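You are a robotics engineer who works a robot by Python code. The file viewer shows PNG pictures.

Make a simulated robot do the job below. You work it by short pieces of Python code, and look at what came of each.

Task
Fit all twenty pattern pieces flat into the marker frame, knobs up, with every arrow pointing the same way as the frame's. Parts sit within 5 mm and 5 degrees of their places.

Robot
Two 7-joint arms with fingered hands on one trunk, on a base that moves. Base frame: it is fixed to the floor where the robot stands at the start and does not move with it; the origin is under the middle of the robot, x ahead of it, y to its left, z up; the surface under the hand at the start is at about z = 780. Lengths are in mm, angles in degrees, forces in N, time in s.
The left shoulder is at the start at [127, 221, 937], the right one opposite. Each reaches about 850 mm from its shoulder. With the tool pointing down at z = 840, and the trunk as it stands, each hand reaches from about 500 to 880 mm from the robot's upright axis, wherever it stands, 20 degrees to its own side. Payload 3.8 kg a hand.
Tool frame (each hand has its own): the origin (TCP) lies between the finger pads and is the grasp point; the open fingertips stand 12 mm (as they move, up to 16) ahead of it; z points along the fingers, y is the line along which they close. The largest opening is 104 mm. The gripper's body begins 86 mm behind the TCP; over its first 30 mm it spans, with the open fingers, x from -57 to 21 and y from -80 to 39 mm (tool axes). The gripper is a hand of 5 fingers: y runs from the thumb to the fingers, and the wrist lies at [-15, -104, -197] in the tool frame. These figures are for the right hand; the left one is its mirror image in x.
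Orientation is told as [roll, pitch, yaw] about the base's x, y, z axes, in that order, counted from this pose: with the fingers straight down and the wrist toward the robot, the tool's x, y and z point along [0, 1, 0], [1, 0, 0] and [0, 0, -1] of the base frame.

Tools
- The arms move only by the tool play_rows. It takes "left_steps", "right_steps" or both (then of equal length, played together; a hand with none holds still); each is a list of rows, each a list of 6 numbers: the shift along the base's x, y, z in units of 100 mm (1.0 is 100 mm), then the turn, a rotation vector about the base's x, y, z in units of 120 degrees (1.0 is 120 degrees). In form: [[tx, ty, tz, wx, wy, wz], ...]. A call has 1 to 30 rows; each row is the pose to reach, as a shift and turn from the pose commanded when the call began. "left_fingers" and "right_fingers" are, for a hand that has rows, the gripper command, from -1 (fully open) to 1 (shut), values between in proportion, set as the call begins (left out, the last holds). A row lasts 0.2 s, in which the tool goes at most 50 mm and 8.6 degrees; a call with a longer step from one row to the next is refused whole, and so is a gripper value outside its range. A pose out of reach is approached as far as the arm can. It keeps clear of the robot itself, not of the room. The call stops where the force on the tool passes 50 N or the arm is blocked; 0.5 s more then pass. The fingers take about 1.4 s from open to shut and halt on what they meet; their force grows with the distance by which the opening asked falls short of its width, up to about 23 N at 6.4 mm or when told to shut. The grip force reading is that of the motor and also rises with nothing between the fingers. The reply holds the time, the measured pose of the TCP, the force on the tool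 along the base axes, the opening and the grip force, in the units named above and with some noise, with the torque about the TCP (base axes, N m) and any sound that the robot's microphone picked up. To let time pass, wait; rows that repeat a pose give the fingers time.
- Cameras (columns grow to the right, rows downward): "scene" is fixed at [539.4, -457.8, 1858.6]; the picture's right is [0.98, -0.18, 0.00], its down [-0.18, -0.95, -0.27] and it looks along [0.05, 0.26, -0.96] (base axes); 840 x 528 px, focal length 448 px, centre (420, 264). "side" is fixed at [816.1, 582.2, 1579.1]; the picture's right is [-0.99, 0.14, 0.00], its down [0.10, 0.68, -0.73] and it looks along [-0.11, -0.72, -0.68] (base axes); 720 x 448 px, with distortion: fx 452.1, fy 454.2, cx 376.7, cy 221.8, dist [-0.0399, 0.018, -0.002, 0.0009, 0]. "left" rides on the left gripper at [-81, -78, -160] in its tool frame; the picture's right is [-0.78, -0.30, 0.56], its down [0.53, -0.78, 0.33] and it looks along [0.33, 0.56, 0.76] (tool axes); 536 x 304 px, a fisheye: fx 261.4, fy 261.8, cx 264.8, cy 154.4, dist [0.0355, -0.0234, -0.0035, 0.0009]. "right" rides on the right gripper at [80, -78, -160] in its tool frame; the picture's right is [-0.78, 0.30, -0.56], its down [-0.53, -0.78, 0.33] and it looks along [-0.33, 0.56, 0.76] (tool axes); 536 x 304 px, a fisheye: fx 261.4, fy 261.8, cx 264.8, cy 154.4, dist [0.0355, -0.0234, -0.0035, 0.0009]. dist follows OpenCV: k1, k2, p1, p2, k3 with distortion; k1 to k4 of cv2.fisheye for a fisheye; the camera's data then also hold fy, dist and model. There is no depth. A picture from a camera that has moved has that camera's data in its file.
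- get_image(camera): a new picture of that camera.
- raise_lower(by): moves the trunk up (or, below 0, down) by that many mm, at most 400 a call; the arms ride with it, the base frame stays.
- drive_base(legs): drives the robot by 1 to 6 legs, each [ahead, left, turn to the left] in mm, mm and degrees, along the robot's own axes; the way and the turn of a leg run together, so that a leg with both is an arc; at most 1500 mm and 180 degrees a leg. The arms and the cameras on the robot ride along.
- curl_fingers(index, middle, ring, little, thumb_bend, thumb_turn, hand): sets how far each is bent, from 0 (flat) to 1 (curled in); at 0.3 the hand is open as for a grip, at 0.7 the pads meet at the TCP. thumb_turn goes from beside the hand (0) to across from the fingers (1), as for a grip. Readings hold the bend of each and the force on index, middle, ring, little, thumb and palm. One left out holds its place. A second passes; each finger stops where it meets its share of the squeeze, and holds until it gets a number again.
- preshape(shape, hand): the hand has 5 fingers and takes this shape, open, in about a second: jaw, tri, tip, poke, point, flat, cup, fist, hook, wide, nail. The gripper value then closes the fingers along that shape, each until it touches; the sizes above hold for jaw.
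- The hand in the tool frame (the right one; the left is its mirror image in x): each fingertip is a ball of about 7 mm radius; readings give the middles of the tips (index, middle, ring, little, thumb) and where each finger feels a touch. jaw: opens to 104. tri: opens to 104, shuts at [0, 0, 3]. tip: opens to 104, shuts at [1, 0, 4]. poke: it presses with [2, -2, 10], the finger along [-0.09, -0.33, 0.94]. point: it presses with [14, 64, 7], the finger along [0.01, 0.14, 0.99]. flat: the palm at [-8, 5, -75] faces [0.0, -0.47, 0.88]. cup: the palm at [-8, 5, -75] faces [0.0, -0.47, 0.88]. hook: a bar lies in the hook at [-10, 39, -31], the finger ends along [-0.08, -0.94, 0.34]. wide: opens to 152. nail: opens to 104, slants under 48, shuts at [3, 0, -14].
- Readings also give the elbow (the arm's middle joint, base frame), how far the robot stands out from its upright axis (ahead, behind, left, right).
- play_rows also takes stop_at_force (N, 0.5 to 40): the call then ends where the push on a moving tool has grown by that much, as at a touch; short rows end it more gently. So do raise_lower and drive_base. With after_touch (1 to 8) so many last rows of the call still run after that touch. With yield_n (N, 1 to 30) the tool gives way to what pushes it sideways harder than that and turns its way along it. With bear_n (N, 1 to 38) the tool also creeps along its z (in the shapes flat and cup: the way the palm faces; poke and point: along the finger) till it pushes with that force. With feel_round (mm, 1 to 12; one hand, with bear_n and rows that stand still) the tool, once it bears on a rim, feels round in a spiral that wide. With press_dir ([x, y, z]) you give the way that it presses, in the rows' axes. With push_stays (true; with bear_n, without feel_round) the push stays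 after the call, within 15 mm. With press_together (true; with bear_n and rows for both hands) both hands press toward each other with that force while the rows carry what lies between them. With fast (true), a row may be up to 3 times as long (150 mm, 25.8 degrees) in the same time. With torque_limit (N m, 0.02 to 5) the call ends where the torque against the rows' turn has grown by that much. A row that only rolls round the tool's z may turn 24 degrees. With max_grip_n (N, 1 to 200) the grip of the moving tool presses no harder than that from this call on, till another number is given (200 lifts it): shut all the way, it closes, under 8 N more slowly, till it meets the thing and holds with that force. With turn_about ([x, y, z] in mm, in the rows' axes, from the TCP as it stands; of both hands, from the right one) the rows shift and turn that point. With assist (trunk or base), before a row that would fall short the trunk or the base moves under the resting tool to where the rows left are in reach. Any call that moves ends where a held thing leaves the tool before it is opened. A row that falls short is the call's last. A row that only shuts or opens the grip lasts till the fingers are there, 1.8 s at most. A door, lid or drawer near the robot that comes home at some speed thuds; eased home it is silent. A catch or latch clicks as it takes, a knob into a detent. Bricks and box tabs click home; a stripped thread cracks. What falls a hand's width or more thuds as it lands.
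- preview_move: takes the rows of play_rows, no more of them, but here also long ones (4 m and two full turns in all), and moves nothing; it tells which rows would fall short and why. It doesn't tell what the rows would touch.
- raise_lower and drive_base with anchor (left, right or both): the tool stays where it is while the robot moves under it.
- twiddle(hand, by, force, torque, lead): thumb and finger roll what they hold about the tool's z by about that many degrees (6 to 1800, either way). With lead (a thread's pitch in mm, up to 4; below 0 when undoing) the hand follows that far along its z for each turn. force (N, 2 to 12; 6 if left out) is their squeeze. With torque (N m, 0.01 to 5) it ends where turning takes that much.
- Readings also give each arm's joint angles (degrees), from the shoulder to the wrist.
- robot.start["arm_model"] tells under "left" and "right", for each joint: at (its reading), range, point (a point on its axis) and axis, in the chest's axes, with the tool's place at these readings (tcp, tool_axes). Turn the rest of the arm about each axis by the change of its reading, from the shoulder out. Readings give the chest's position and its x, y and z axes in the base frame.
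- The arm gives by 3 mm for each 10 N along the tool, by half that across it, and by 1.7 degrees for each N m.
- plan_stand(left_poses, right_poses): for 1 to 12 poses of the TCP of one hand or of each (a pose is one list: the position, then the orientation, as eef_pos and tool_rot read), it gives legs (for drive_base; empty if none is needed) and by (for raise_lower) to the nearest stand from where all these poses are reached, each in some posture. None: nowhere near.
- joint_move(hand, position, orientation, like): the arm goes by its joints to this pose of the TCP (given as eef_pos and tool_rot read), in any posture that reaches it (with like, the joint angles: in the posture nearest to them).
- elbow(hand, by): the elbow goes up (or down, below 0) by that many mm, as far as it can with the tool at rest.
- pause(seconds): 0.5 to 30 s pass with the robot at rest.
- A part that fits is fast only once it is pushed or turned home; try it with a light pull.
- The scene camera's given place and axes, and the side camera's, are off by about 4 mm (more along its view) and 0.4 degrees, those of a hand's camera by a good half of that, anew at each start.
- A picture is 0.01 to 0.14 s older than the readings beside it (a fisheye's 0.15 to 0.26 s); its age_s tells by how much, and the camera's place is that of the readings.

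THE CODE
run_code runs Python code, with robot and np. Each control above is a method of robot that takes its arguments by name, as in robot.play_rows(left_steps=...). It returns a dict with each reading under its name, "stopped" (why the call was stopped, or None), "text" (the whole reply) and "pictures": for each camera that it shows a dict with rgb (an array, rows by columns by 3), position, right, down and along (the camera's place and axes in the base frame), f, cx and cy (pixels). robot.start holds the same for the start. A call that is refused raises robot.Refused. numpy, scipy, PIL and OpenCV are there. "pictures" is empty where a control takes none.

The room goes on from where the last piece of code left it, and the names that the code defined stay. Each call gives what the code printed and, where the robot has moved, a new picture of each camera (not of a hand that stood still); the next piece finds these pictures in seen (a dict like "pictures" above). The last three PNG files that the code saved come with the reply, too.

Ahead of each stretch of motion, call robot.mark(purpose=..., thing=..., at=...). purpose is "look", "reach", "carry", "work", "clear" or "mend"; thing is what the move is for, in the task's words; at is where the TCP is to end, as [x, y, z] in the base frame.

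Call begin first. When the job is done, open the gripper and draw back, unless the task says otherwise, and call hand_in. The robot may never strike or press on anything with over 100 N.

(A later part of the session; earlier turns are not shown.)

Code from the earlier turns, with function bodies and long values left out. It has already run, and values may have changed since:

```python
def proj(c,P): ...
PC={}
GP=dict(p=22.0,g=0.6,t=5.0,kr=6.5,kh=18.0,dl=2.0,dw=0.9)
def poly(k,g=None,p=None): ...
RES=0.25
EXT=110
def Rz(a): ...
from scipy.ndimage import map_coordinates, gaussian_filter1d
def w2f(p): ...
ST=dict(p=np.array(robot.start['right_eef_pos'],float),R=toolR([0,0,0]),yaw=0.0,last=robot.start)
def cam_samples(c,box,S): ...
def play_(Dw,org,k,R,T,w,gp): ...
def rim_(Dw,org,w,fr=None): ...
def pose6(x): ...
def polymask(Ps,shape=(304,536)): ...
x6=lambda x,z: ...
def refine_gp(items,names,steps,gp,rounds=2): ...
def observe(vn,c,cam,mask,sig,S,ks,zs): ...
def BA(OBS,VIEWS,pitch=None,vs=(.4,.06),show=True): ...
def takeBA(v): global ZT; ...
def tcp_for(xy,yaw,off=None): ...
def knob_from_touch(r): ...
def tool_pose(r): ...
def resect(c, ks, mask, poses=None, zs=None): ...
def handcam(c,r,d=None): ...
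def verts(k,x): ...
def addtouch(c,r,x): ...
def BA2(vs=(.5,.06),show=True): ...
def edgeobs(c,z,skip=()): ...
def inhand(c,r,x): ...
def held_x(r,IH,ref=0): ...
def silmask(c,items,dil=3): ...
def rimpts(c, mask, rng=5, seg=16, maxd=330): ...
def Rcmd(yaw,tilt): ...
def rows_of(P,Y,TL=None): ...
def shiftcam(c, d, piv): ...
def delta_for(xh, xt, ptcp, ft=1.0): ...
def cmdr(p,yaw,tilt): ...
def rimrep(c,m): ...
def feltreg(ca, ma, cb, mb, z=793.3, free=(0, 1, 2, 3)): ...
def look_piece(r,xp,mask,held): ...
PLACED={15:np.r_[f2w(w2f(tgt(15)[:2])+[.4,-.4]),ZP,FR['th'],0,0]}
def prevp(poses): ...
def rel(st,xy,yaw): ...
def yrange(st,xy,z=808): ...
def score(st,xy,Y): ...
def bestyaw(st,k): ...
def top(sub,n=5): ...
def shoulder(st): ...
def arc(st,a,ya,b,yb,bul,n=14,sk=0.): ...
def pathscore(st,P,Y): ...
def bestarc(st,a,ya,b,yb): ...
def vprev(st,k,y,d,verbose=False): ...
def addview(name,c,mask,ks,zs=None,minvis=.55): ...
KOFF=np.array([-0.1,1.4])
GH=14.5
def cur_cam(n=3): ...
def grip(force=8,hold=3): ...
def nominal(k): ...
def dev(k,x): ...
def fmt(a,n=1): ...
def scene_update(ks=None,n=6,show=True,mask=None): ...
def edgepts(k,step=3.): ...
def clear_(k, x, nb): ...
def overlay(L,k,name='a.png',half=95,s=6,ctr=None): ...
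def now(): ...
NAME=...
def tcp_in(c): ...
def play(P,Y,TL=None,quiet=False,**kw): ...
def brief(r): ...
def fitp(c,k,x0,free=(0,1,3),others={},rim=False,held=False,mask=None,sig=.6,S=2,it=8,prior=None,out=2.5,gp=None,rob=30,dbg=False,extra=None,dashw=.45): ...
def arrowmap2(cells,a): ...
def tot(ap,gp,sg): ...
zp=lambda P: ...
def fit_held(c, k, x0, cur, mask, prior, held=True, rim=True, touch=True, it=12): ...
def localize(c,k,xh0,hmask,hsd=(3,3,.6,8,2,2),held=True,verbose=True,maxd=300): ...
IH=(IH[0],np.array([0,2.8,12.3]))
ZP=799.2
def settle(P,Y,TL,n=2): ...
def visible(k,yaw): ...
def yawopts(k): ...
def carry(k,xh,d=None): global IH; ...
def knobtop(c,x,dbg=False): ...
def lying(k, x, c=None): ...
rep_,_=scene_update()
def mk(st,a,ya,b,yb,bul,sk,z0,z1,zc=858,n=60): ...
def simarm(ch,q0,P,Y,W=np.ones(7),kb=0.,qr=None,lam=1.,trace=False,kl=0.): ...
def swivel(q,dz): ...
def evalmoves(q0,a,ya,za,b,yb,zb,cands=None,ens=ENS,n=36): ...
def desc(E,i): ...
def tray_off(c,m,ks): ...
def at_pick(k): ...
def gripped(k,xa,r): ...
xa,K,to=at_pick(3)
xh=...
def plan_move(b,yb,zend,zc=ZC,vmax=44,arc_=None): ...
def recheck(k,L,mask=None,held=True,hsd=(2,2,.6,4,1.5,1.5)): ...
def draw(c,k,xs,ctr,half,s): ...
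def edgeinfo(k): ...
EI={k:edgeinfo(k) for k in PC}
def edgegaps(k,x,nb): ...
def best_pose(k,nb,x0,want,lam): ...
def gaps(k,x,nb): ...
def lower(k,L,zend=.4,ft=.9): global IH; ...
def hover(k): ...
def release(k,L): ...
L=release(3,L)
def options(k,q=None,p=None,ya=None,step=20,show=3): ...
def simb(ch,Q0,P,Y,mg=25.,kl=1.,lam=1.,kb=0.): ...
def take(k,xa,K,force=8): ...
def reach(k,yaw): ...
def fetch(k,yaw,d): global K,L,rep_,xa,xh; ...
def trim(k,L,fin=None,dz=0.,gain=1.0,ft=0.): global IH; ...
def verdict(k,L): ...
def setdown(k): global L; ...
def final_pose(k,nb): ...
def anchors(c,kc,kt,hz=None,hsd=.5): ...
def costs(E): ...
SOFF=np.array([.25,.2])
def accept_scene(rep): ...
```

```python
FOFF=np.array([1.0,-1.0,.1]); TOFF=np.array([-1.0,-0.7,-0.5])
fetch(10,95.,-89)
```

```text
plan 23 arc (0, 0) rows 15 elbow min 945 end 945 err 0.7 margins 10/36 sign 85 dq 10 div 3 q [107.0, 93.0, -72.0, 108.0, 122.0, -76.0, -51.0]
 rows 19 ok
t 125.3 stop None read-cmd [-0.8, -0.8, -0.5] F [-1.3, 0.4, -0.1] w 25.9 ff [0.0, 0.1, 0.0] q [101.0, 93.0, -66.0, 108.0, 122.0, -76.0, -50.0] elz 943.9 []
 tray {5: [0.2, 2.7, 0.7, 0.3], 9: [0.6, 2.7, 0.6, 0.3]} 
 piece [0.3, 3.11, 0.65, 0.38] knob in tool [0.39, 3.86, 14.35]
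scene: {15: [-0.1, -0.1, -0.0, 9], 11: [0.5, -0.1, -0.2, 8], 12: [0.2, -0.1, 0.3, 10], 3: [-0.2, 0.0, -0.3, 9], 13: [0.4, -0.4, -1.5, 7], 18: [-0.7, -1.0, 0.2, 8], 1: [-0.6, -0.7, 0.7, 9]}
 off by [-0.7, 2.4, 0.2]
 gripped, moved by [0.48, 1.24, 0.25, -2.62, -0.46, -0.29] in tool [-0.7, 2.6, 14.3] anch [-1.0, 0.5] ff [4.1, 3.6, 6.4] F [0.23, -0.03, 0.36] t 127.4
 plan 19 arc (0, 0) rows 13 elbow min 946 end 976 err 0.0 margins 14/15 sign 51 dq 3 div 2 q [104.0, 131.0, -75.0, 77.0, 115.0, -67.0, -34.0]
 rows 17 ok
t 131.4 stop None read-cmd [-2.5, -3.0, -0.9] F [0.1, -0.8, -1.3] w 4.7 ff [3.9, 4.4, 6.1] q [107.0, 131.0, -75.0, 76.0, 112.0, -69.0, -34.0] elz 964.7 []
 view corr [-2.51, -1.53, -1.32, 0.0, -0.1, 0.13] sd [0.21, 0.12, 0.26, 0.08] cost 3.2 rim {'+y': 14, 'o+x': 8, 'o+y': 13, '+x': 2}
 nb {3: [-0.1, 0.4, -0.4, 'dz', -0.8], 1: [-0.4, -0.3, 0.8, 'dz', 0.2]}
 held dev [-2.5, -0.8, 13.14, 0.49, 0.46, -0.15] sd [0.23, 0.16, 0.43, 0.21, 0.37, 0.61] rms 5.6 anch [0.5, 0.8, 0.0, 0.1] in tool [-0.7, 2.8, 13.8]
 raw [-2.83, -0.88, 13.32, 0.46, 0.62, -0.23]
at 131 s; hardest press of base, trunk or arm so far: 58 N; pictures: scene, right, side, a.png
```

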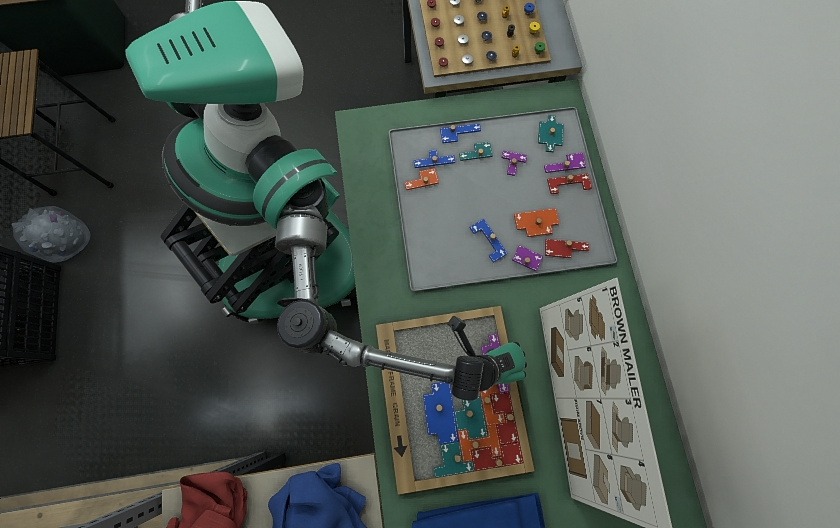

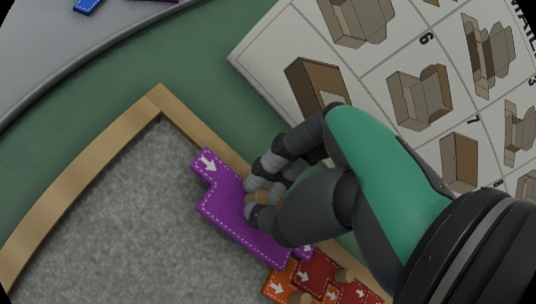

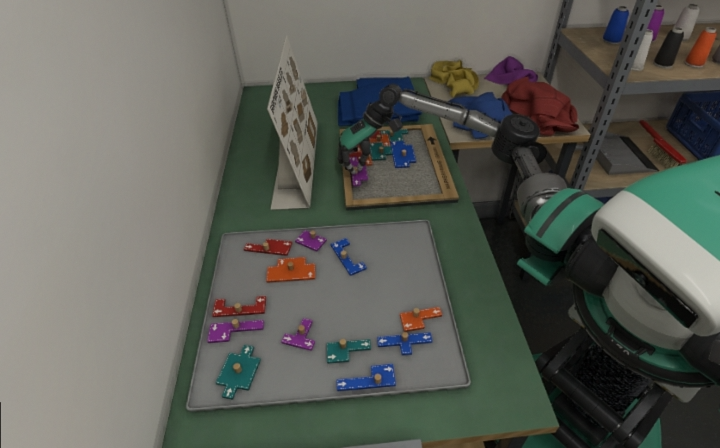

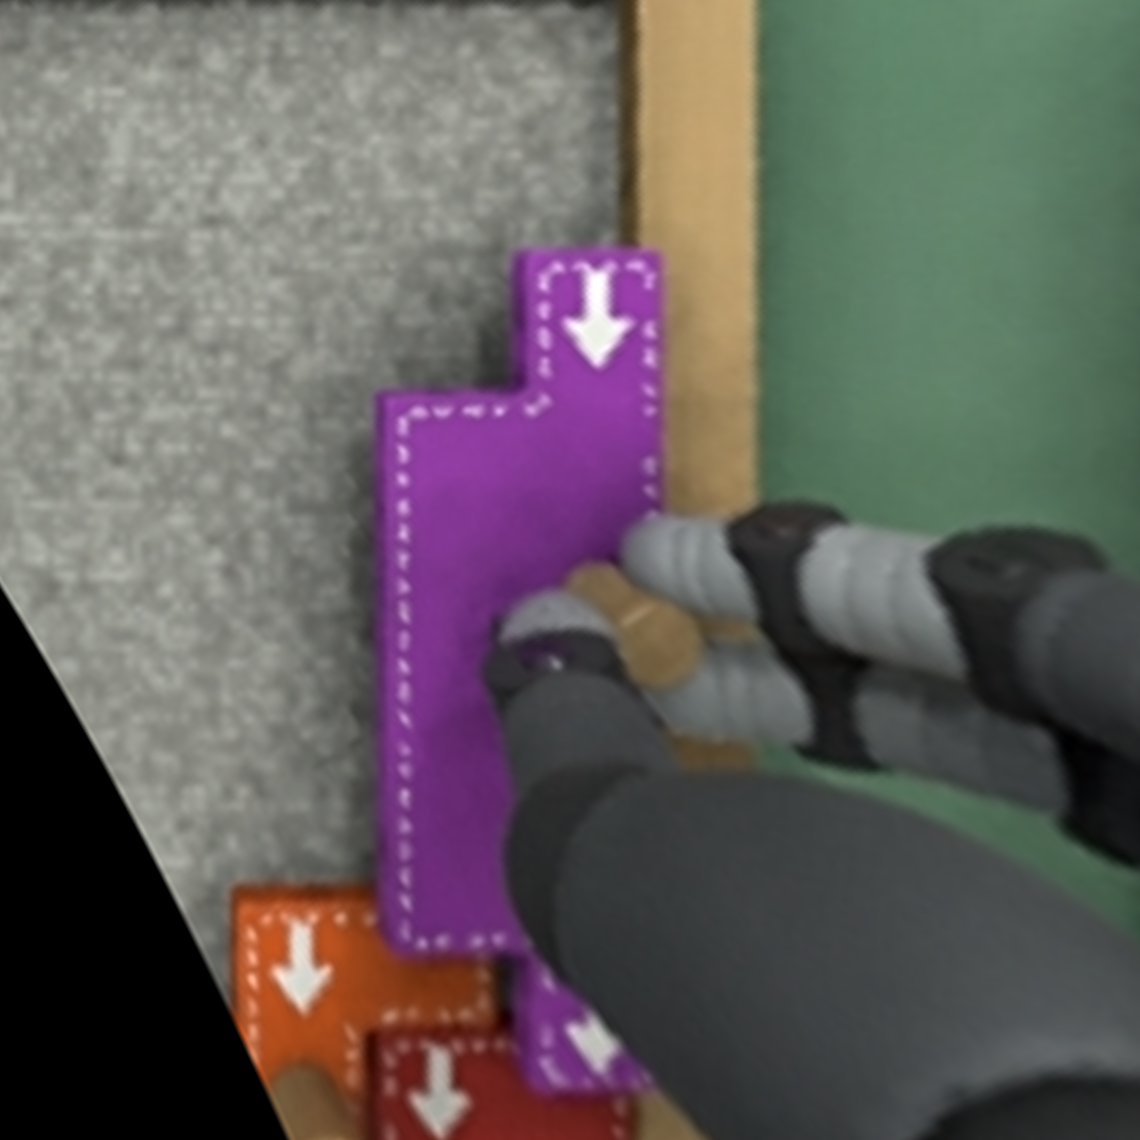

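```python
if setdown(10):
    for k in(16,7,6): options(k,show=2)
```

```text
drop [-0.43, 1.39, 0.0] {'-y': 2.4, '+x': 1.7, '+y': 4.7, '-x': 1.7} final [0.36, -0.04, 0.0] {'-y': 1.0, '+x': 0.9, '+y': 3.9, '-x': 2.5}
t 133.6 stop stopped in row 9 (right hand): the force on the tool changed by as muc read-cmd [-2.5, -1.9, 1.3] F [0.1, -0.9, 0.9] w 5.1 ff [5.7, 7.5, 6.7] q [108.0, 131.0, -77.0, 77.0, 112.0, -67.0, -33.0] elz 964.3 []
 view corr [-1.91, -0.49, 0.16, -0.07, 0.07, 0.01] sd [0.27, 0.14, 0.35, 0.08] cost 1.4 rim {'+y': 13, 'o+x': 7, 'o+y': 13, '+x': 2}
 nb {3: [0.0, 0.4, -0.3, 'dz', -0.4]}
 held dev [0.23, 0.88, 4.97, 5.4, -3.36, -0.52] sd [0.21, 0.14, 0.38, 0.2, 0.44, 0.66] rms 5.0 anch [-0.6, 0.3, 0.2, 0.4] in tool [-0.7, 2.2, 13.0]
 gaps {'-y': -3.1, '+x': -5.9, '-x': 2.8}
 from final [-0.14, 0.92, 4.97, 5.4, -3.36, -0.52]
high
at 134 s; hardest press of base, trunk or arm so far: 58 N; pictures: scene, right, side, a.png
```

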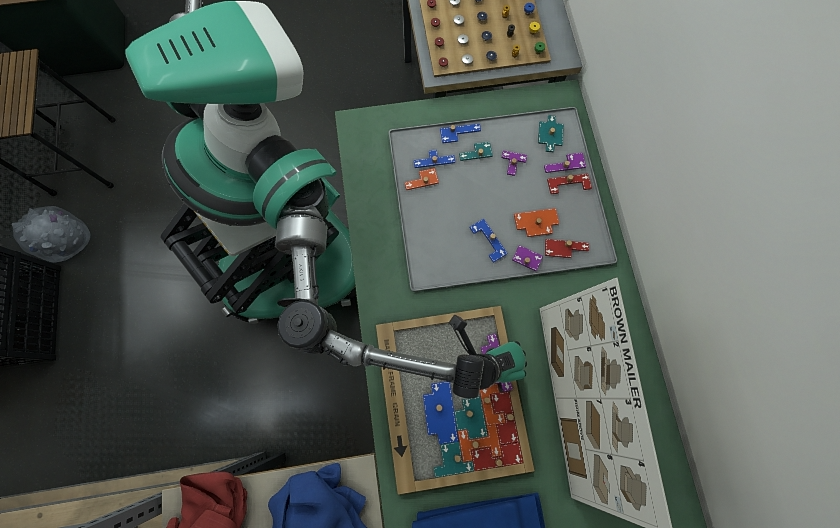

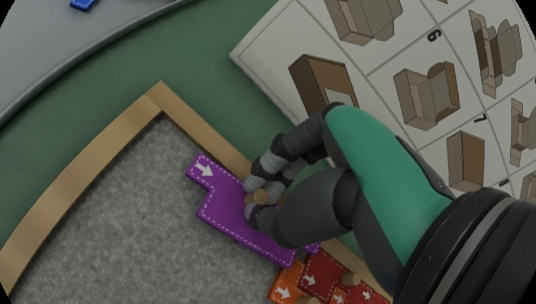

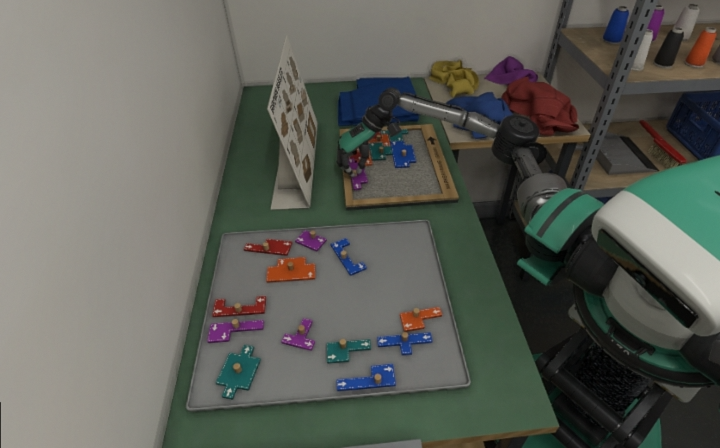

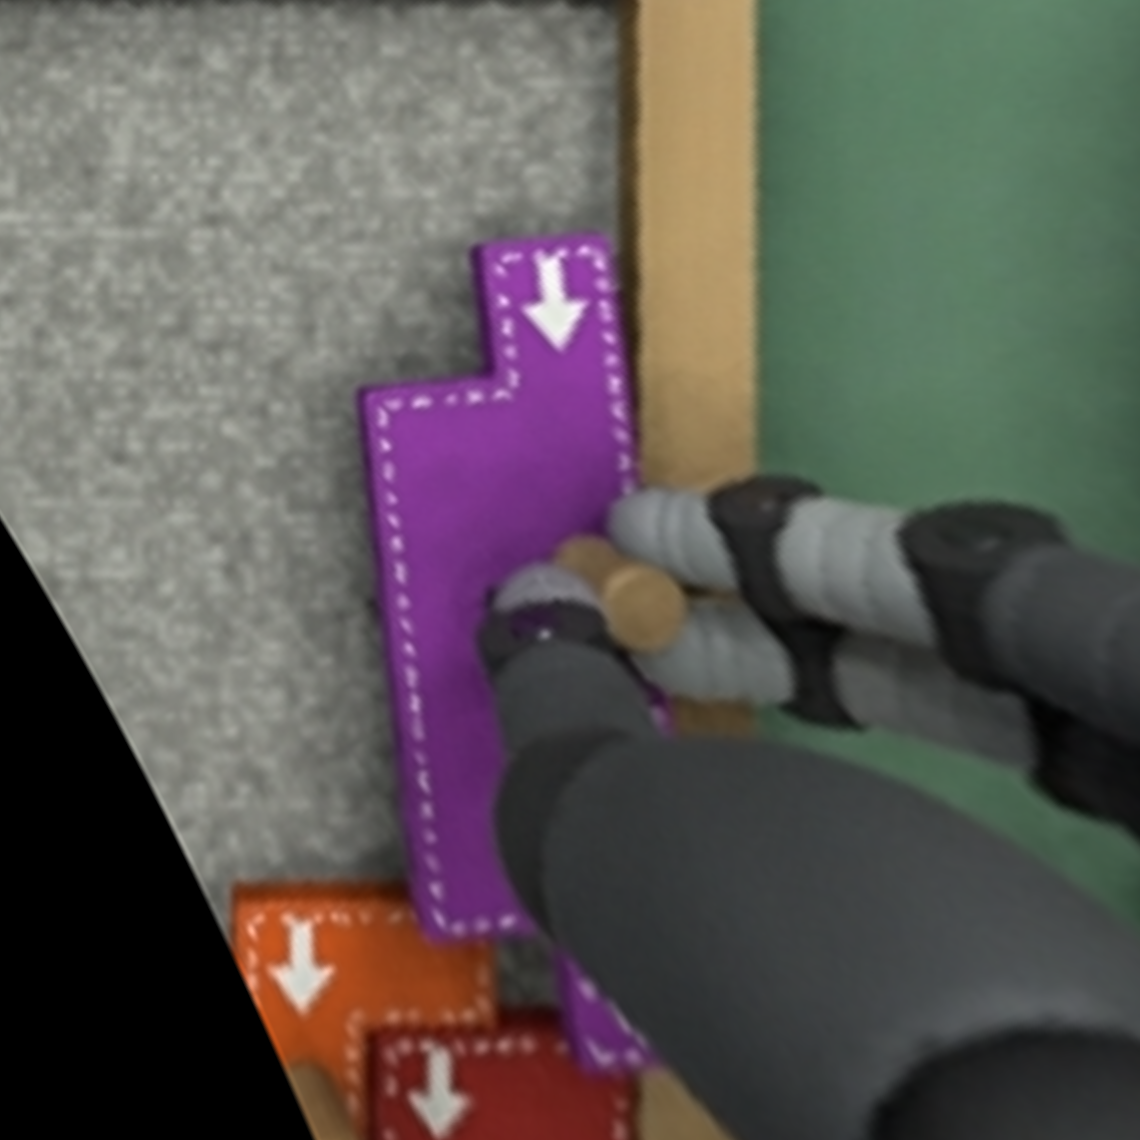

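```python
def relift(k,L,h=11.,ft=.8):
    global IH
    xh=L['xh']; drop=best_pose(k,L['cur'],nominal(k),2.5,.1); Rt,pt=tcp_in(L['c']); R,T=pose6(xh); IH=(Rt.T@R,Rt.T@(T-pt)); h0=xh[2]-ZP; P=[];Y=[];TL=[]
    for hh,u in((.45,0),(.85,.3),(1,.75),(1,1)):
        xt=drop.copy(); xt[2]=ZP+h0+(h-h0)*hh; dd=xt-xh; dd[3]=(dd[3]+180)%360-180; xt[[0,1,3]]=(xh+u*dd)[[0,1,3]]
        p,y,tl=delta_for(xh,xt,pt,ft*u); P.append(p);Y.append(y);TL.append(tl)
    robot.mark(purpose='mend',thing=NAME[k]+' pattern piece, caught on an edge',at=P[-1].tolist())
    return play(*settle(np.array(P),np.array(Y),np.array(TL),2))
r=relift(10,L); L=recheck(10,L,hsd=(2,2,.7,5,2.5,2.5)); print(fmt(dev(10,L['oh']['raw']),2)); overlay(L,10)
```

```text
t 135.0 stop None read-cmd [-2.4, -2.4, -0.5] F [0.4, -1.1, 0.0] w 5.1 ff [5.5, 5.3, 6.2] q [106.0, 132.0, -76.0, 78.0, 111.0, -66.0, -26.0] elz 967.3 []
 view corr [-1.61, -0.1, -0.74, -0.29, 0.05, 0.02] sd [0.19, 0.12, 0.27, 0.08] cost 1.5 rim {'+y': 12, 'o+x': 8, 'o+y': 14, '+x': 2}
 nb {3: [0.0, 0.4, -0.4, 'dz', -0.4], 1: [-0.3, -0.4, 0.9, 'dz', 0.2]}
 held dev [0.01, 2.29, 10.01, 0.03, 2.6, 0.41] sd [0.23, 0.17, 0.45, 0.24, 0.5, 0.78] rms 5.7 anch [-0.1, 1.0, 1.2, 1.4] in tool [-0.2, 2.2, 13.2]
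 gaps {'-y': 3.3, '+x': 1.2, '+y': 4.2, '-x': 2.0}
[-0.17, 2.18, 10.14, 0.05, 2.85, 0.46]
at 135 s; hardest press of base, trunk or arm so far: 58 N; pictures: scene, right, side, a.png
```

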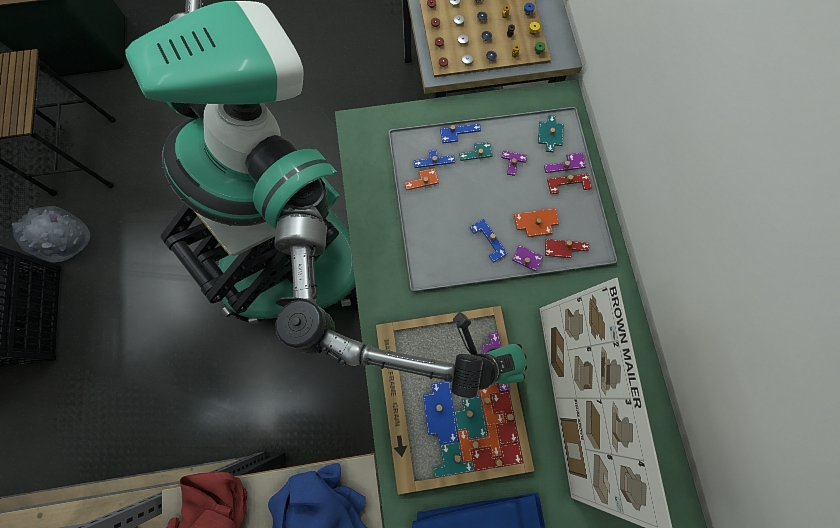

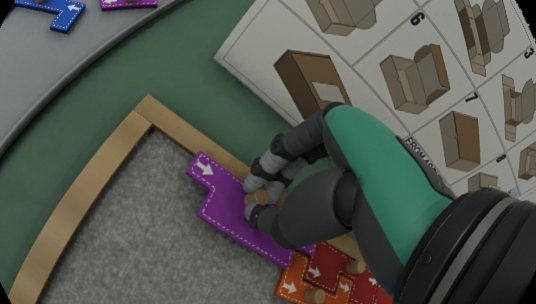

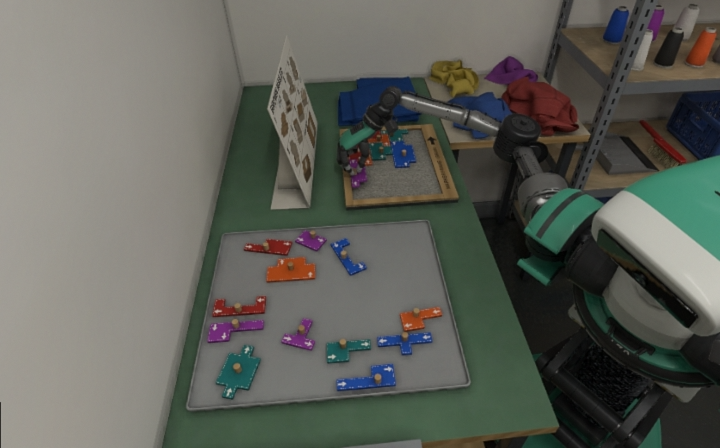

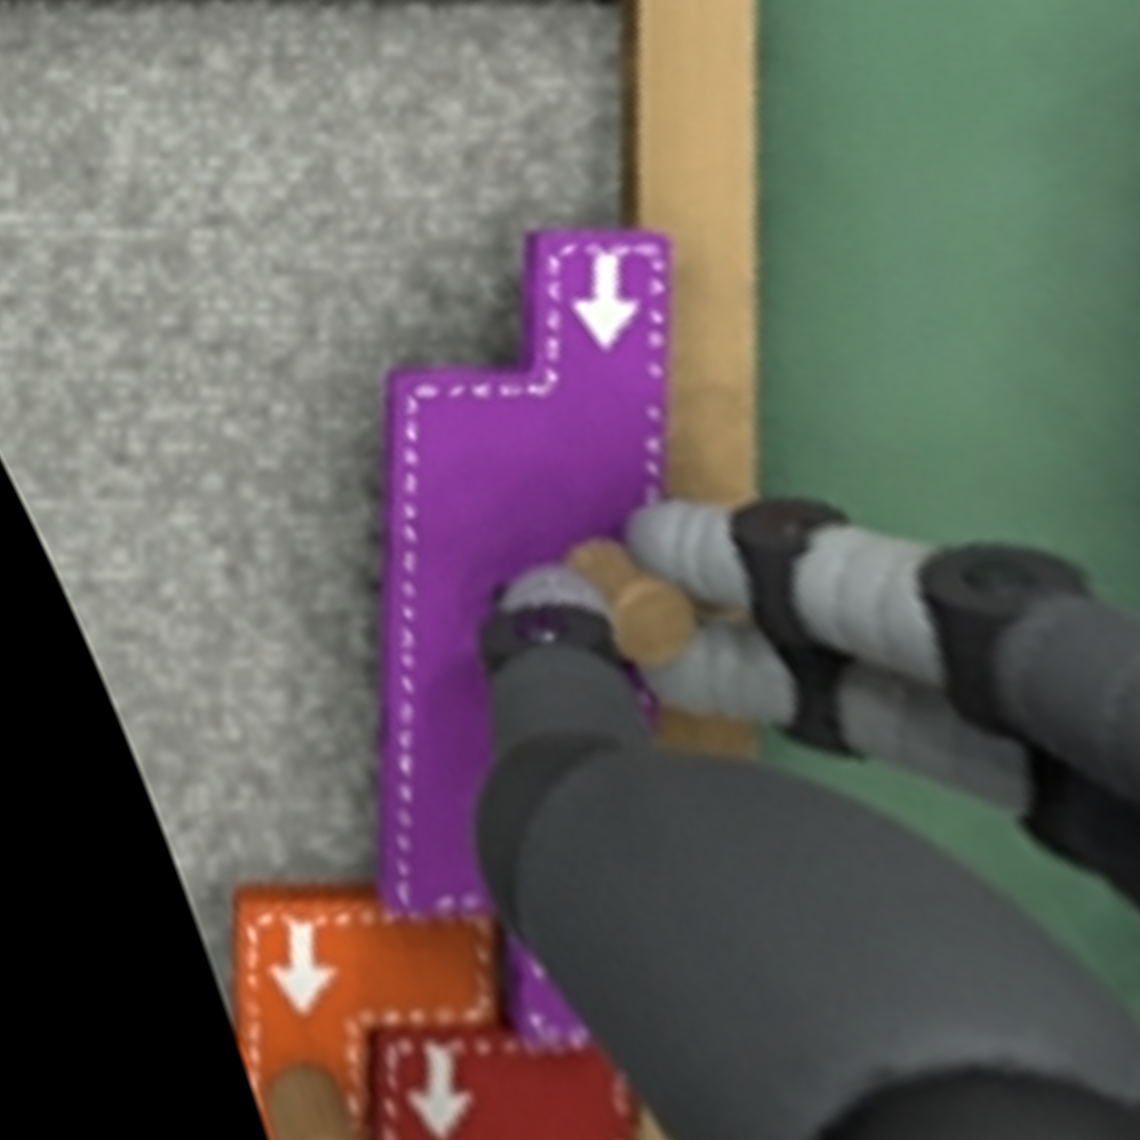

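```python
IHX,IHY=121.15,165.15
def edgegaps(k,x,nb):
    P,ix=EI[k]; Q=P@Rz(x[3])[:2,:2].T+x[:2]; U=w2f(Q); g=np.minimum(IHX-np.abs(U[:,0]),IHY-np.abs(U[:,1]))
    for j,xo in nb.items():
        if j==k or np.linalg.norm(xo[:2]-x[:2])>170: continue
        V=(Q-xo[:2])@Rz(xo[3])[:2,:2]; g=np.minimum(g,GP['g']-map_coordinates(PC[j]['sdf'],((V[:,::-1]+EXT)/RES).T,order=1,cval=-50))
    Pn=poly(k); d=Pn-np.roll(Pn,1,0); dirn=np.round(np.degrees(np.arctan2(d[:,1],d[:,0]))/90).astype(int)%4
    return np.array([g[(ix>=0)&(dirn[ix]==s)].min() for s in range(4)]),g[ix<0].min()
def lower(k,L,zend=.4,ft=.9,late=False):
    global IH
    xh=L['xh']; nb=L['cur']; fin=final_pose(k,nb); drop=best_pose(k,nb,nominal(k),2.5,.1)
    print(' drop',fmt(dev(k,drop)[[0,1,3]],2),gaps(k,drop,nb),'final',fmt(dev(k,fin)[[0,1,3]],2),gaps(k,fin,nb))
    Rt,pt=tcp_in(L['c']); R,T=pose6(xh); IH=(Rt.T@R,Rt.T@(T-pt)); h0=xh[2]-ZP
    if h0>11.5: hs=[h0-.8,min(h0-2.,11.),9.2,7.6,6.0,4.4,2.9,1.6,.8,zend]; us=[.55,.95,1,1,1,1,1,1,1,1]; vs=[0,0,0,0,0,0,.35,.75,1,1]
    else: hs=list(np.linspace(h0-.8,2.9,max(2,int(round((h0-2.9)/1.5)))))+[1.6,.8,zend]; us=[.7]+[1]*(len(hs)-1); vs=[0]*(len(hs)-4)+[.35,.75,1,1]
    P=[];Y=[];TL=[]
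    for h,u,v in zip(hs,us,vs):
        xt=drop+(fin-drop)*v; xt[2]=ZP+h; dd=xt-xh; dd[3]=(dd[3]+180)%360-180; xt[[0,1,3]]=(xh+u*dd)[[0,1,3]]
        p,y,tl=delta_for(xh,xt,pt,ft*(np.clip((h0-h)/(h0-1.5),0,1)**1.5 if late else u)); P.append(p);Y.append(y);TL.append(tl)
    r=play(*settle(np.array(P),np.array(Y),np.array(TL),1),stop_at_force=2.0); return r,fin
def setdown(k,**kw):
    global L
    r,fin=lower(k,L,**kw); L=recheck(k,L); v=verdict(k,L)
    if v=='trim':
        trim(k,L,dz=.15); L=recheck(k,L); v=verdict(k,L)
    overlay(L,k); print(v)
    if v=='ok': L=release(k,L); return True
    return False
robot.mark(purpose='carry',thing='purple wide pattern piece to its place in the marker frame',at=(ST['p']-[0,2,9.5]).tolist())
if setdown(10,late=True):
    for k in(16,7,6): options(k,show=2)
```

```text
drop [-0.53, 1.38, 0.0] {'-y': 2.4, '+x': 1.4, '+y': 4.4, '-x': 1.5} final [0.36, -0.07, 0.0] {'-y': 0.9, '+x': 0.5, '+y': 3.5, '-x': 2.3}
t 137.0 stop None read-cmd [-1.6, -2.7, -0.5] F [-1.4, 0.4, -1.2] w 5.1 ff [5.4, 5.0, 6.4] q [106.0, 132.0, -78.0, 80.0, 110.0, -64.0, -26.0] elz 967.6 []
 view corr [-1.3, -0.25, -0.47, -0.13, 0.01, 0.09] sd [0.21, 0.12, 0.26, 0.08] cost 2.2 rim {'+y': 12, 'o+x': 8, 'o+y': 13, '+x': 2}
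 nb {3: [0.0, 0.4, -0.4, 'dz', -0.1], 1: [-0.5, -0.3, 0.9, 'dz', 0.4]}
 held dev [0.49, -0.13, 0.6, -0.42, 0.47, 0.64] sd [0.2, 0.16, 0.39, 0.2, 0.42, 0.6] rms 5.3 anch [0.4, 0.3, 0.7, 0.6] in tool [-0.1, 2.0, 13.2]
 gaps {'-y': 0.9, '+x': 0.0, '+y': 3.0, '-x': 2.1}
 from final [0.13, -0.05, 0.6, -0.42, 0.47, 0.64]
ok
t 138.7 stop None read-cmd [-1.6, -2.7, -0.4] F [0.4, -0.4, 0.7] w 25.1 ff [0.1, 0.0, 0.1] q [106.0, 132.0, -78.0, 80.0, 110.0, -64.0, -26.0] elz 967.6 []
 view corr [-1.23, 0.01, -0.07, -0.14, 0.03, 0.04] sd [0.23, 0.13, 0.38, 0.08] cost 2.2 rim {'+y': 12, 'o+x': 7, 'o+y': 13, '+x': 3}
 nb {3: [-0.0, 0.3, -0.4, 'dz', 0.0], 1: [-0.6, -0.3, 1.0, 'dz', 0.0], 10: [-0.0, 0.4, 0.2, 'dz', -0.8]}
16 cost 43 yaw 40 d -203 (0.7, 12) reach rows 9 el 968 m 27 | carry rows 27 el 973 end 1024 m 13 [77.0, 124.0, -84.0]
16 cost 46 yaw 60 d -203 (0.78, 15) reach rows 10 el 957 m 33 | carry rows 27 el 958 end 1008 m 13 [82.0, 134.0, -84.0]
7 cost 71 yaw -100 d 111 (0.58, 26) reach rows 16 el 968 m 3 | carry rows 19 el 923 end 923 m 12 [118.0, 135.0, -73.0]
7 cost 1074 yaw -80 d 111 (0.61, 28) reach rows 16 el 968 m 7 | carry rows 19 el 907 end 924 m 15 [123.0, 124.0, -68.0]
6 cost 66 yaw -80 d 91 (0.51, 8) reach rows 16 el 968 m 7 | carry rows 16 el 929 end 929 m 11 [115.0, 136.0, -76.0]
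6 cost 69 yaw -20 d 91 (0.74, 9) reach rows 15 el 922 m 10 | carry rows 17 el 922 end 979 m 5 [89.0, 112.0, -68.0]
at 139 s; hardest press of base, trunk or arm so far: 58 N; pictures: scene, right, side, a.png
```

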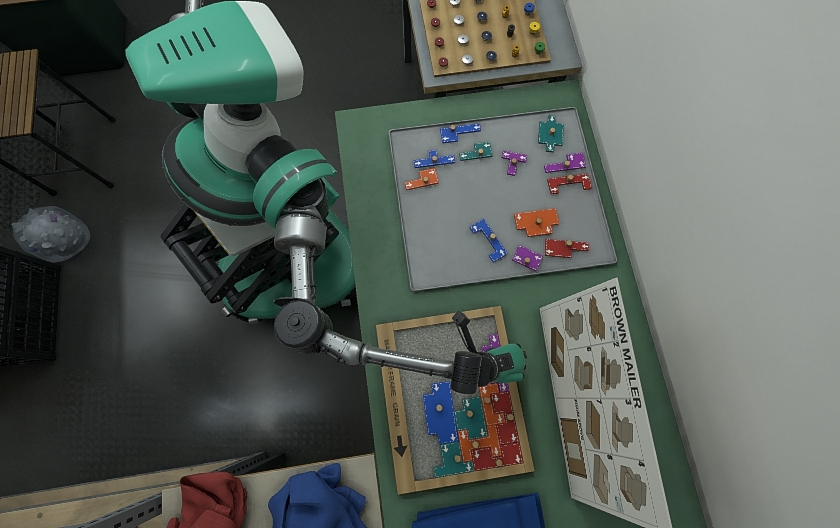

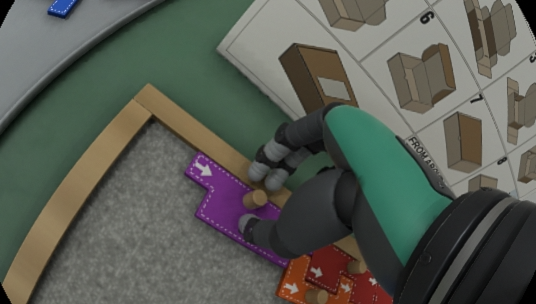

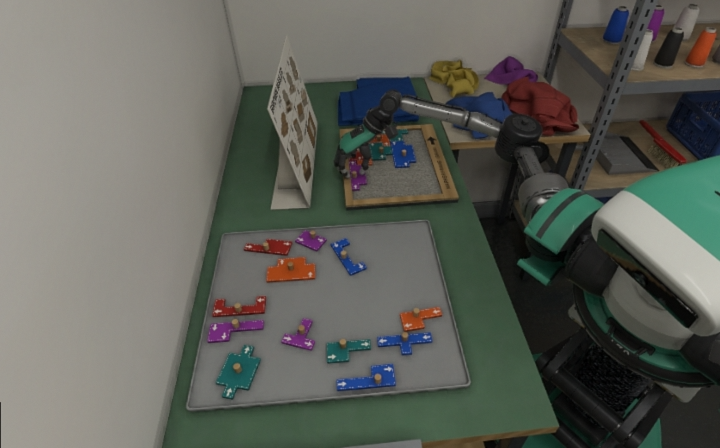

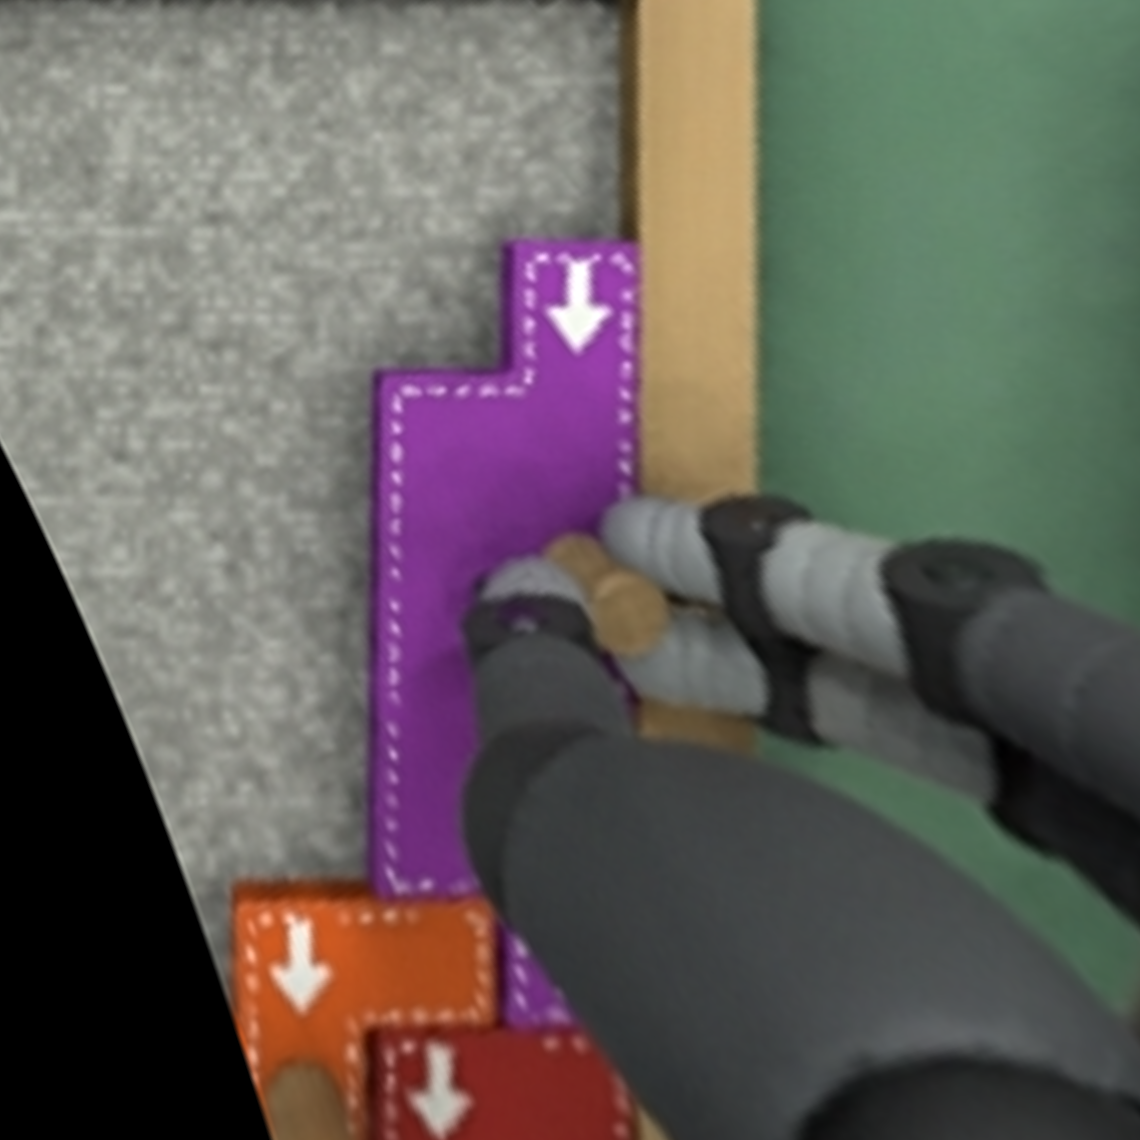

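```python
def offs(c,yaw): return np.array(c,float)+np.r_[Rz(yaw)[:2,:2]@[-1.6,.2],0]
def fetch(k,yaw,d):
    global xa,K,xh,L,rep_,TOFF,FOFF
    TOFF=offs([-.4,-1.25,-.6],yaw); FOFF=offs([1.3,-1.4,0.],yaw+d)
    r=reach(k,yaw)
    if r is None or r['stopped']: return False
    xa,K,to=at_pick(k); rep_,_=scene_update(); 
    if np.abs(K-np.r_[KOFF,GH]).max()>4: print('knob too far off'); return False
    accept_scene({j:o for j,o in rep_.items() if o['rms']<10.5})
    xh,ok=take(k,xa,K)
    if not ok: return False
    r=carry(k,xh,d)
    if r is None or r['stopped']: return False
    L=hover(k); print(' raw',fmt(dev(k,L['oh']['raw']),2)); overlay(L,k); return True
fetch(16,50.,-203)
```

```text
plan 14 arc (0, 0) rows 9 elbow min 964 end 964 err 0.0 margins 15/30 sign 44 dq 2 div 1 q [104.0, 117.0, -73.0, 103.0, 117.0, -65.0, -35.0]
 rows 13 ok
t 141.9 stop None read-cmd [-1.6, -3.5, -0.5] F [0.3, 0.2, -0.4] w 25.1 ff [0.0, 0.1, 0.1] q [103.0, 117.0, -73.0, 103.0, 117.0, -65.0, -36.0] elz 966.5 []
 tray {9: [1.6, 2.1, 0.4, 0.4]} 
 piece [2.05, 3.47, 0.51, 0.11] knob in tool [0.26, 2.56, 14.59]
scene: {15: [-0.1, -0.1, -0.0, 9], 11: [0.5, -0.1, -0.2, 8], 12: [0.2, -0.1, 0.3, 9], 3: [-0.2, 0.1, -0.3, 9], 13: [0.4, -0.3, -1.5, 7], 18: [-0.7, -1.0, 0.2, 8], 1: [-0.7, -0.7, 0.9, 9], 10: [0.0, 0.1, 0.3, 7]}
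 off by [0.5, 1.1, -0.1]
 gripped, moved by [0.43, -1.22, 0.25, 1.65, -0.42, -0.15] in tool [-0.9, 1.9, 14.3] anch [-0.2, 1.5, -0.9, 0.5] ff [3.9, 3.4, 6.0] F [-0.12, -0.01, 0.12] t 143.6
 plan 29 arc (90, 0.3) rows 27 elbow min 967 end 1024 err 0.1 margins 10/14 sign 29 dq 7 div 8 q [77.0, 129.0, -84.0, 54.0, 88.0, -97.0, 109.0]
 rows 30 ok
t 150.7 stop None read-cmd [-0.6, -2.6, -0.1] F [0.3, 0.6, 0.4] w 2.4 ff [3.9, 3.2, 5.7] q [78.0, 129.0, -84.0, 54.0, 86.0, -98.0, 108.0] elz 1034.9 []
 view corr [0.08, -2.12, 0.22, -0.19, -0.14, 0.01] sd [0.19, 0.15, 0.23, 0.07] cost 4.9 rim {'-y': 1, 'o-x': 7, '-x': 3, 'o-y': 17}
 nb {15: [0.5, -0.1, 0.1, 'dz', -0.3], 11: [0.9, -0.2, -0.2, 'dz', 0.2], 13: [0.4, -0.3, -1.2, 'dz', -0.2]}
 held dev [0.69, -0.71, 13.94, -0.84, 1.29, -1.4] sd [0.22, 0.11, 0.37, 0.28, 0.52, 0.58] rms 6.4 anch [0.1, -0.1] in tool [-1.0, 1.1, 14.6]
 raw [0.65, -0.66, 13.87, -0.9, 1.39, -1.58]
at 151 s; hardest press of base, trunk or arm so far: 58 N; pictures: scene, right, side, a.png
```

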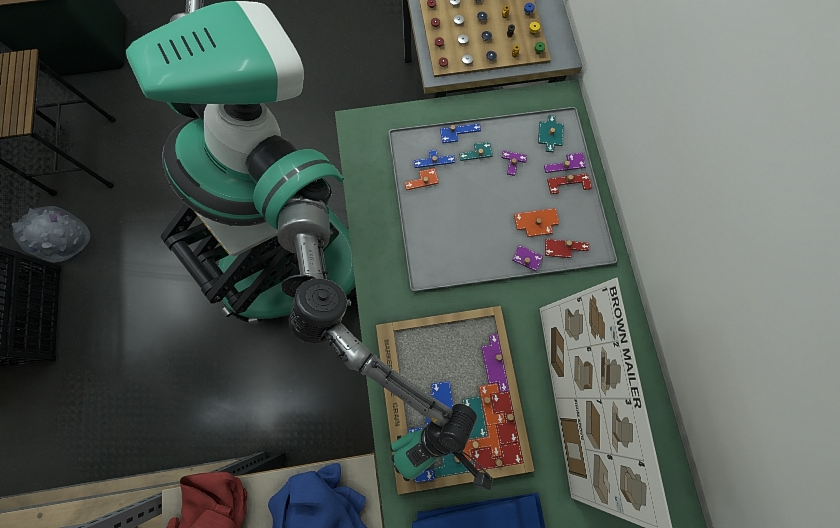

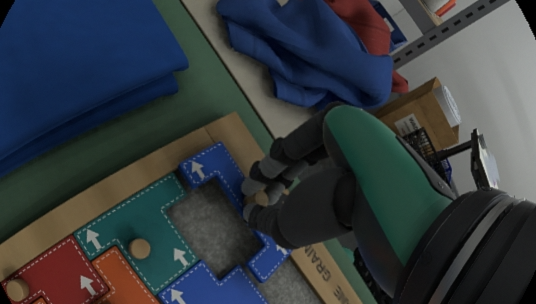

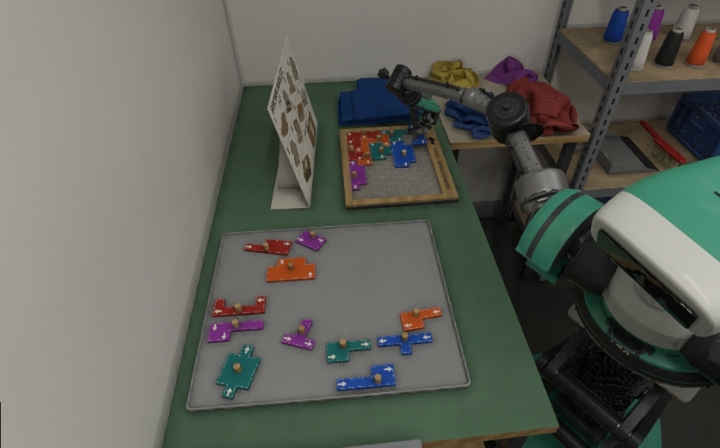

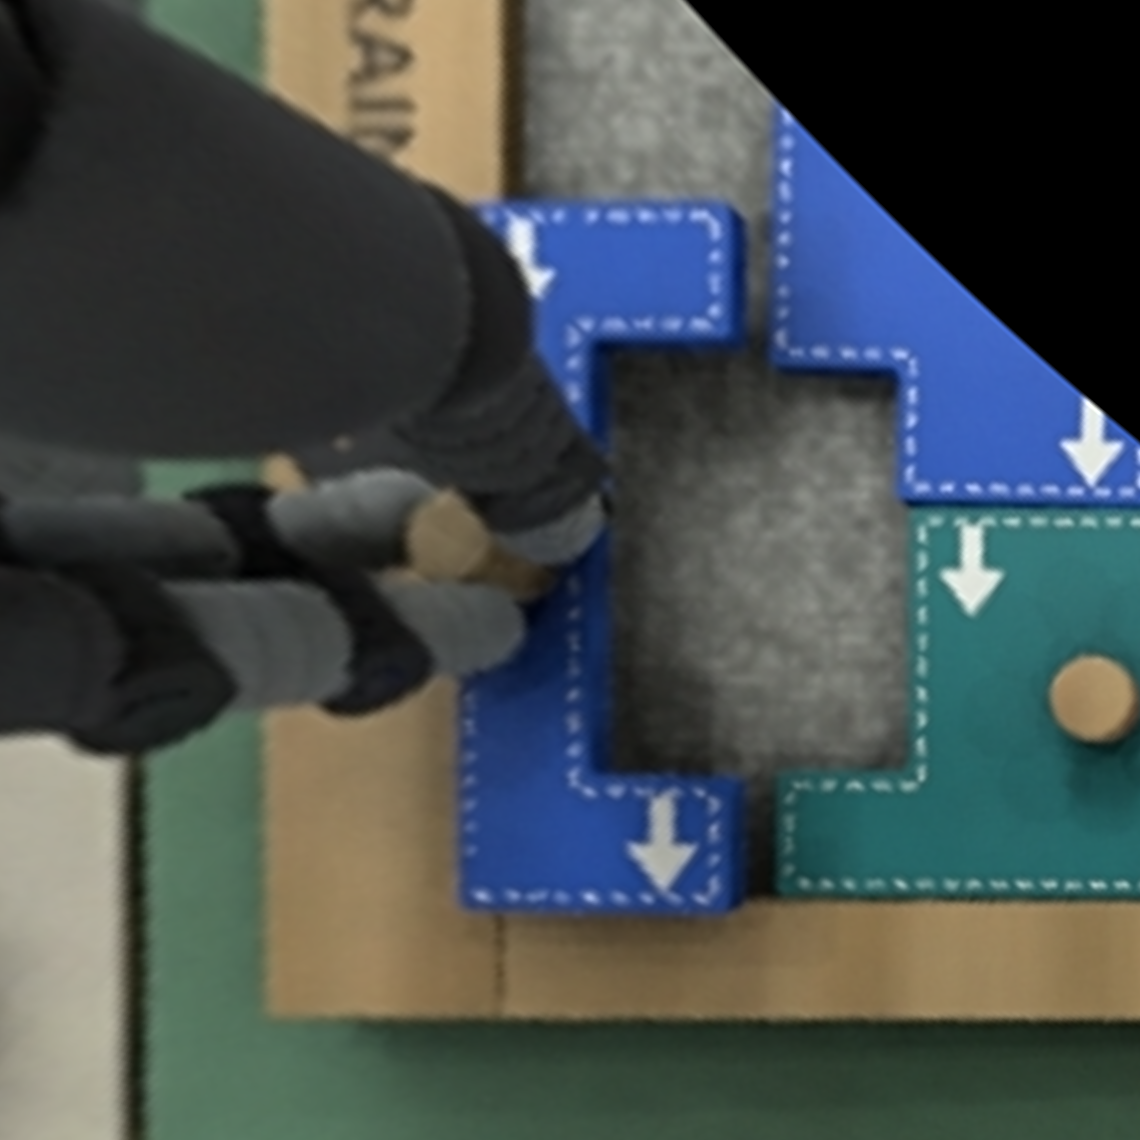

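```python
if setdown(16):
    for k in(19,7,20): options(k,show=3)
```

```text
drop [-0.07, 1.51, -0.0] {'-y': 2.4, '+x': 0.9, '+y': 3.8, '-x': 0.8} final [-0.36, -0.07, 0.0] {'-y': 0.8, '+x': 1.1, '+y': 3.5, '-x': 0.5}
t 153.1 stop None read-cmd [-0.8, -1.7, -0.5] F [0.3, -0.2, -0.9] w 3.3 ff [4.0, 3.4, 6.0] q [79.0, 130.0, -86.0, 58.0, 86.0, -96.0, 111.0] elz 1033.0 []
 view corr [0.24, -0.9, -0.15, -0.38, -0.04, -0.26] sd [0.19, 0.14, 0.21, 0.07] cost 4.9 rim {'o-x': 5, '-x': 4, 'o-y': 16}
 nb {15: [0.5, -0.0, 0.0, 'dz', -0.5], 11: [0.9, -0.2, -0.2, 'dz', -0.1], 13: [0.5, -0.3, -1.3, 'dz', -0.3]}
 held dev [-0.46, 1.21, -0.1, -0.15, 0.63, -0.32] sd [0.2, 0.1, 0.32, 0.26, 0.47, 0.53] rms 6.5 anch [-0.8, 0.7] in tool [-1.2, 1.2, 14.7]
 gaps {'-y': 2.0, '+x': 1.2, '+y': 3.6, '-x': 0.3}
 from final [-0.11, 1.29, -0.1, -0.15, 0.63, -0.32]
 trim by [0.06, -1.29, 0.15] 0.15
t 154.0 stop None read-cmd [-2.3, -2.7, -0.7] F [0.4, 1.1, 0.4] w 3.4 ff [4.1, 3.7, 6.1] q [79.0, 130.0, -86.0, 57.0, 86.0, -96.0, 110.0] elz 1033.4 []
 view corr [0.15, -1.43, -0.0, -0.15, -0.07, -0.24] sd [0.19, 0.14, 0.21, 0.07] cost 4.5 rim {'o-x': 4, '-x': 4, 'o-y': 17}
 nb {15: [0.5, -0.1, 0.0, 'dz', -0.5], 11: [0.9, -0.2, -0.2, 'dz', 0.0], 13: [0.5, -0.3, -1.3, 'dz', -0.4]}
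 held dev [-0.48, -0.5, 0.16, -0.24, 0.9, -0.44] sd [0.2, 0.1, 0.33, 0.27, 0.49, 0.53] rms 6.8 anch [-0.7, 0.5] in tool [-1.3, 1.2, 14.8]
 gaps {'-y': 0.3, '+x': 1.2, '+y': 3.6, '-x': 0.2}
 from final [-0.12, -0.41, 0.16, -0.24, 0.9, -0.44]
ok
t 155.7 stop None read-cmd [-2.3, -2.7, -0.7] F [0.9, 0.1, -0.4] w 25.8 ff [0.0, 0.0, 0.1] q [79.0, 130.0, -86.0, 57.0, 86.0, -96.0, 110.0] elz 1033.4 []
 view corr [0.21, -1.75, 0.57, -0.13, -0.09, -0.2] sd [0.18, 0.13, 0.25, 0.07] cost 2.8 rim {'o-x': 3, '-x': 3, 'o-y': 17}
 nb {15: [0.6, -0.2, 0.0, 'dz', -0.4], 11: [1.0, -0.2, -0.3, 'dz', 0.1], 13: [0.6, -0.4, -1.3, 'dz', -0.2], 16: [-0.1, -0.5, -0.2, 'dz', -0.5]}
19 cost 1045 yaw -130 d 125 (0.65, 34) reach rows 14 el 1033 m 13 | carry rows 19 el 952 end 952 m 14 [110.0, 133.0, -71.0]
19 cost 1053 yaw -140 d 125 (0.64, 37) reach rows 15 el 1033 m 12 | carry rows 17 el 939 end 939 m 9 [114.0, 138.0, -72.0]
19 cost 1064 yaw -150 d 125 (0.57, 40) reach rows 15 el 1033 m 8 | carry rows 17 el 890 end 890 m 11 [131.0, 136.0, -61.0]
7 cost 69 yaw -100 d 111 (0.58, 26) reach rows 19 el 1033 m 3 | carry rows 19 el 923 end 923 m 12 [118.0, 135.0, -73.0]
7 cost 1066 yaw -80 d 111 (0.61, 28) reach rows 19 el 1033 m 7 | carry rows 19 el 907 end 924 m 15 [123.0, 124.0, -68.0]
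7 cost 1070 yaw -40 d 111 (0.63, 29) reach rows 19 el 1033 m 15 | carry rows 19 el 927 end 979 m 1 [91.0, 112.0, -69.0]
20 cost 62 yaw -50 d 104 (0.65, 8) reach rows 19 el 1033 m 30 | carry rows 15 el 922 end 967 m 5 [107.0, 139.0, -77.0]
20 cost 1063 yaw -60 d 104 (0.66, 8) reach rows 18 el 1033 m 25 | carry rows 17 el 928 end 941 m 6 [116.0, 141.0, -72.0]
20 cost 1063 yaw -40 d 104 (0.66, 10) reach rows 20 el 1025 m 35 | carry rows 17 el 967 end 1003 m 5 [95.0, 135.0, -86.0]
at 156 s; hardest press of base, trunk or arm so far: 58 N; pictures: scene, right, side, a.png
```

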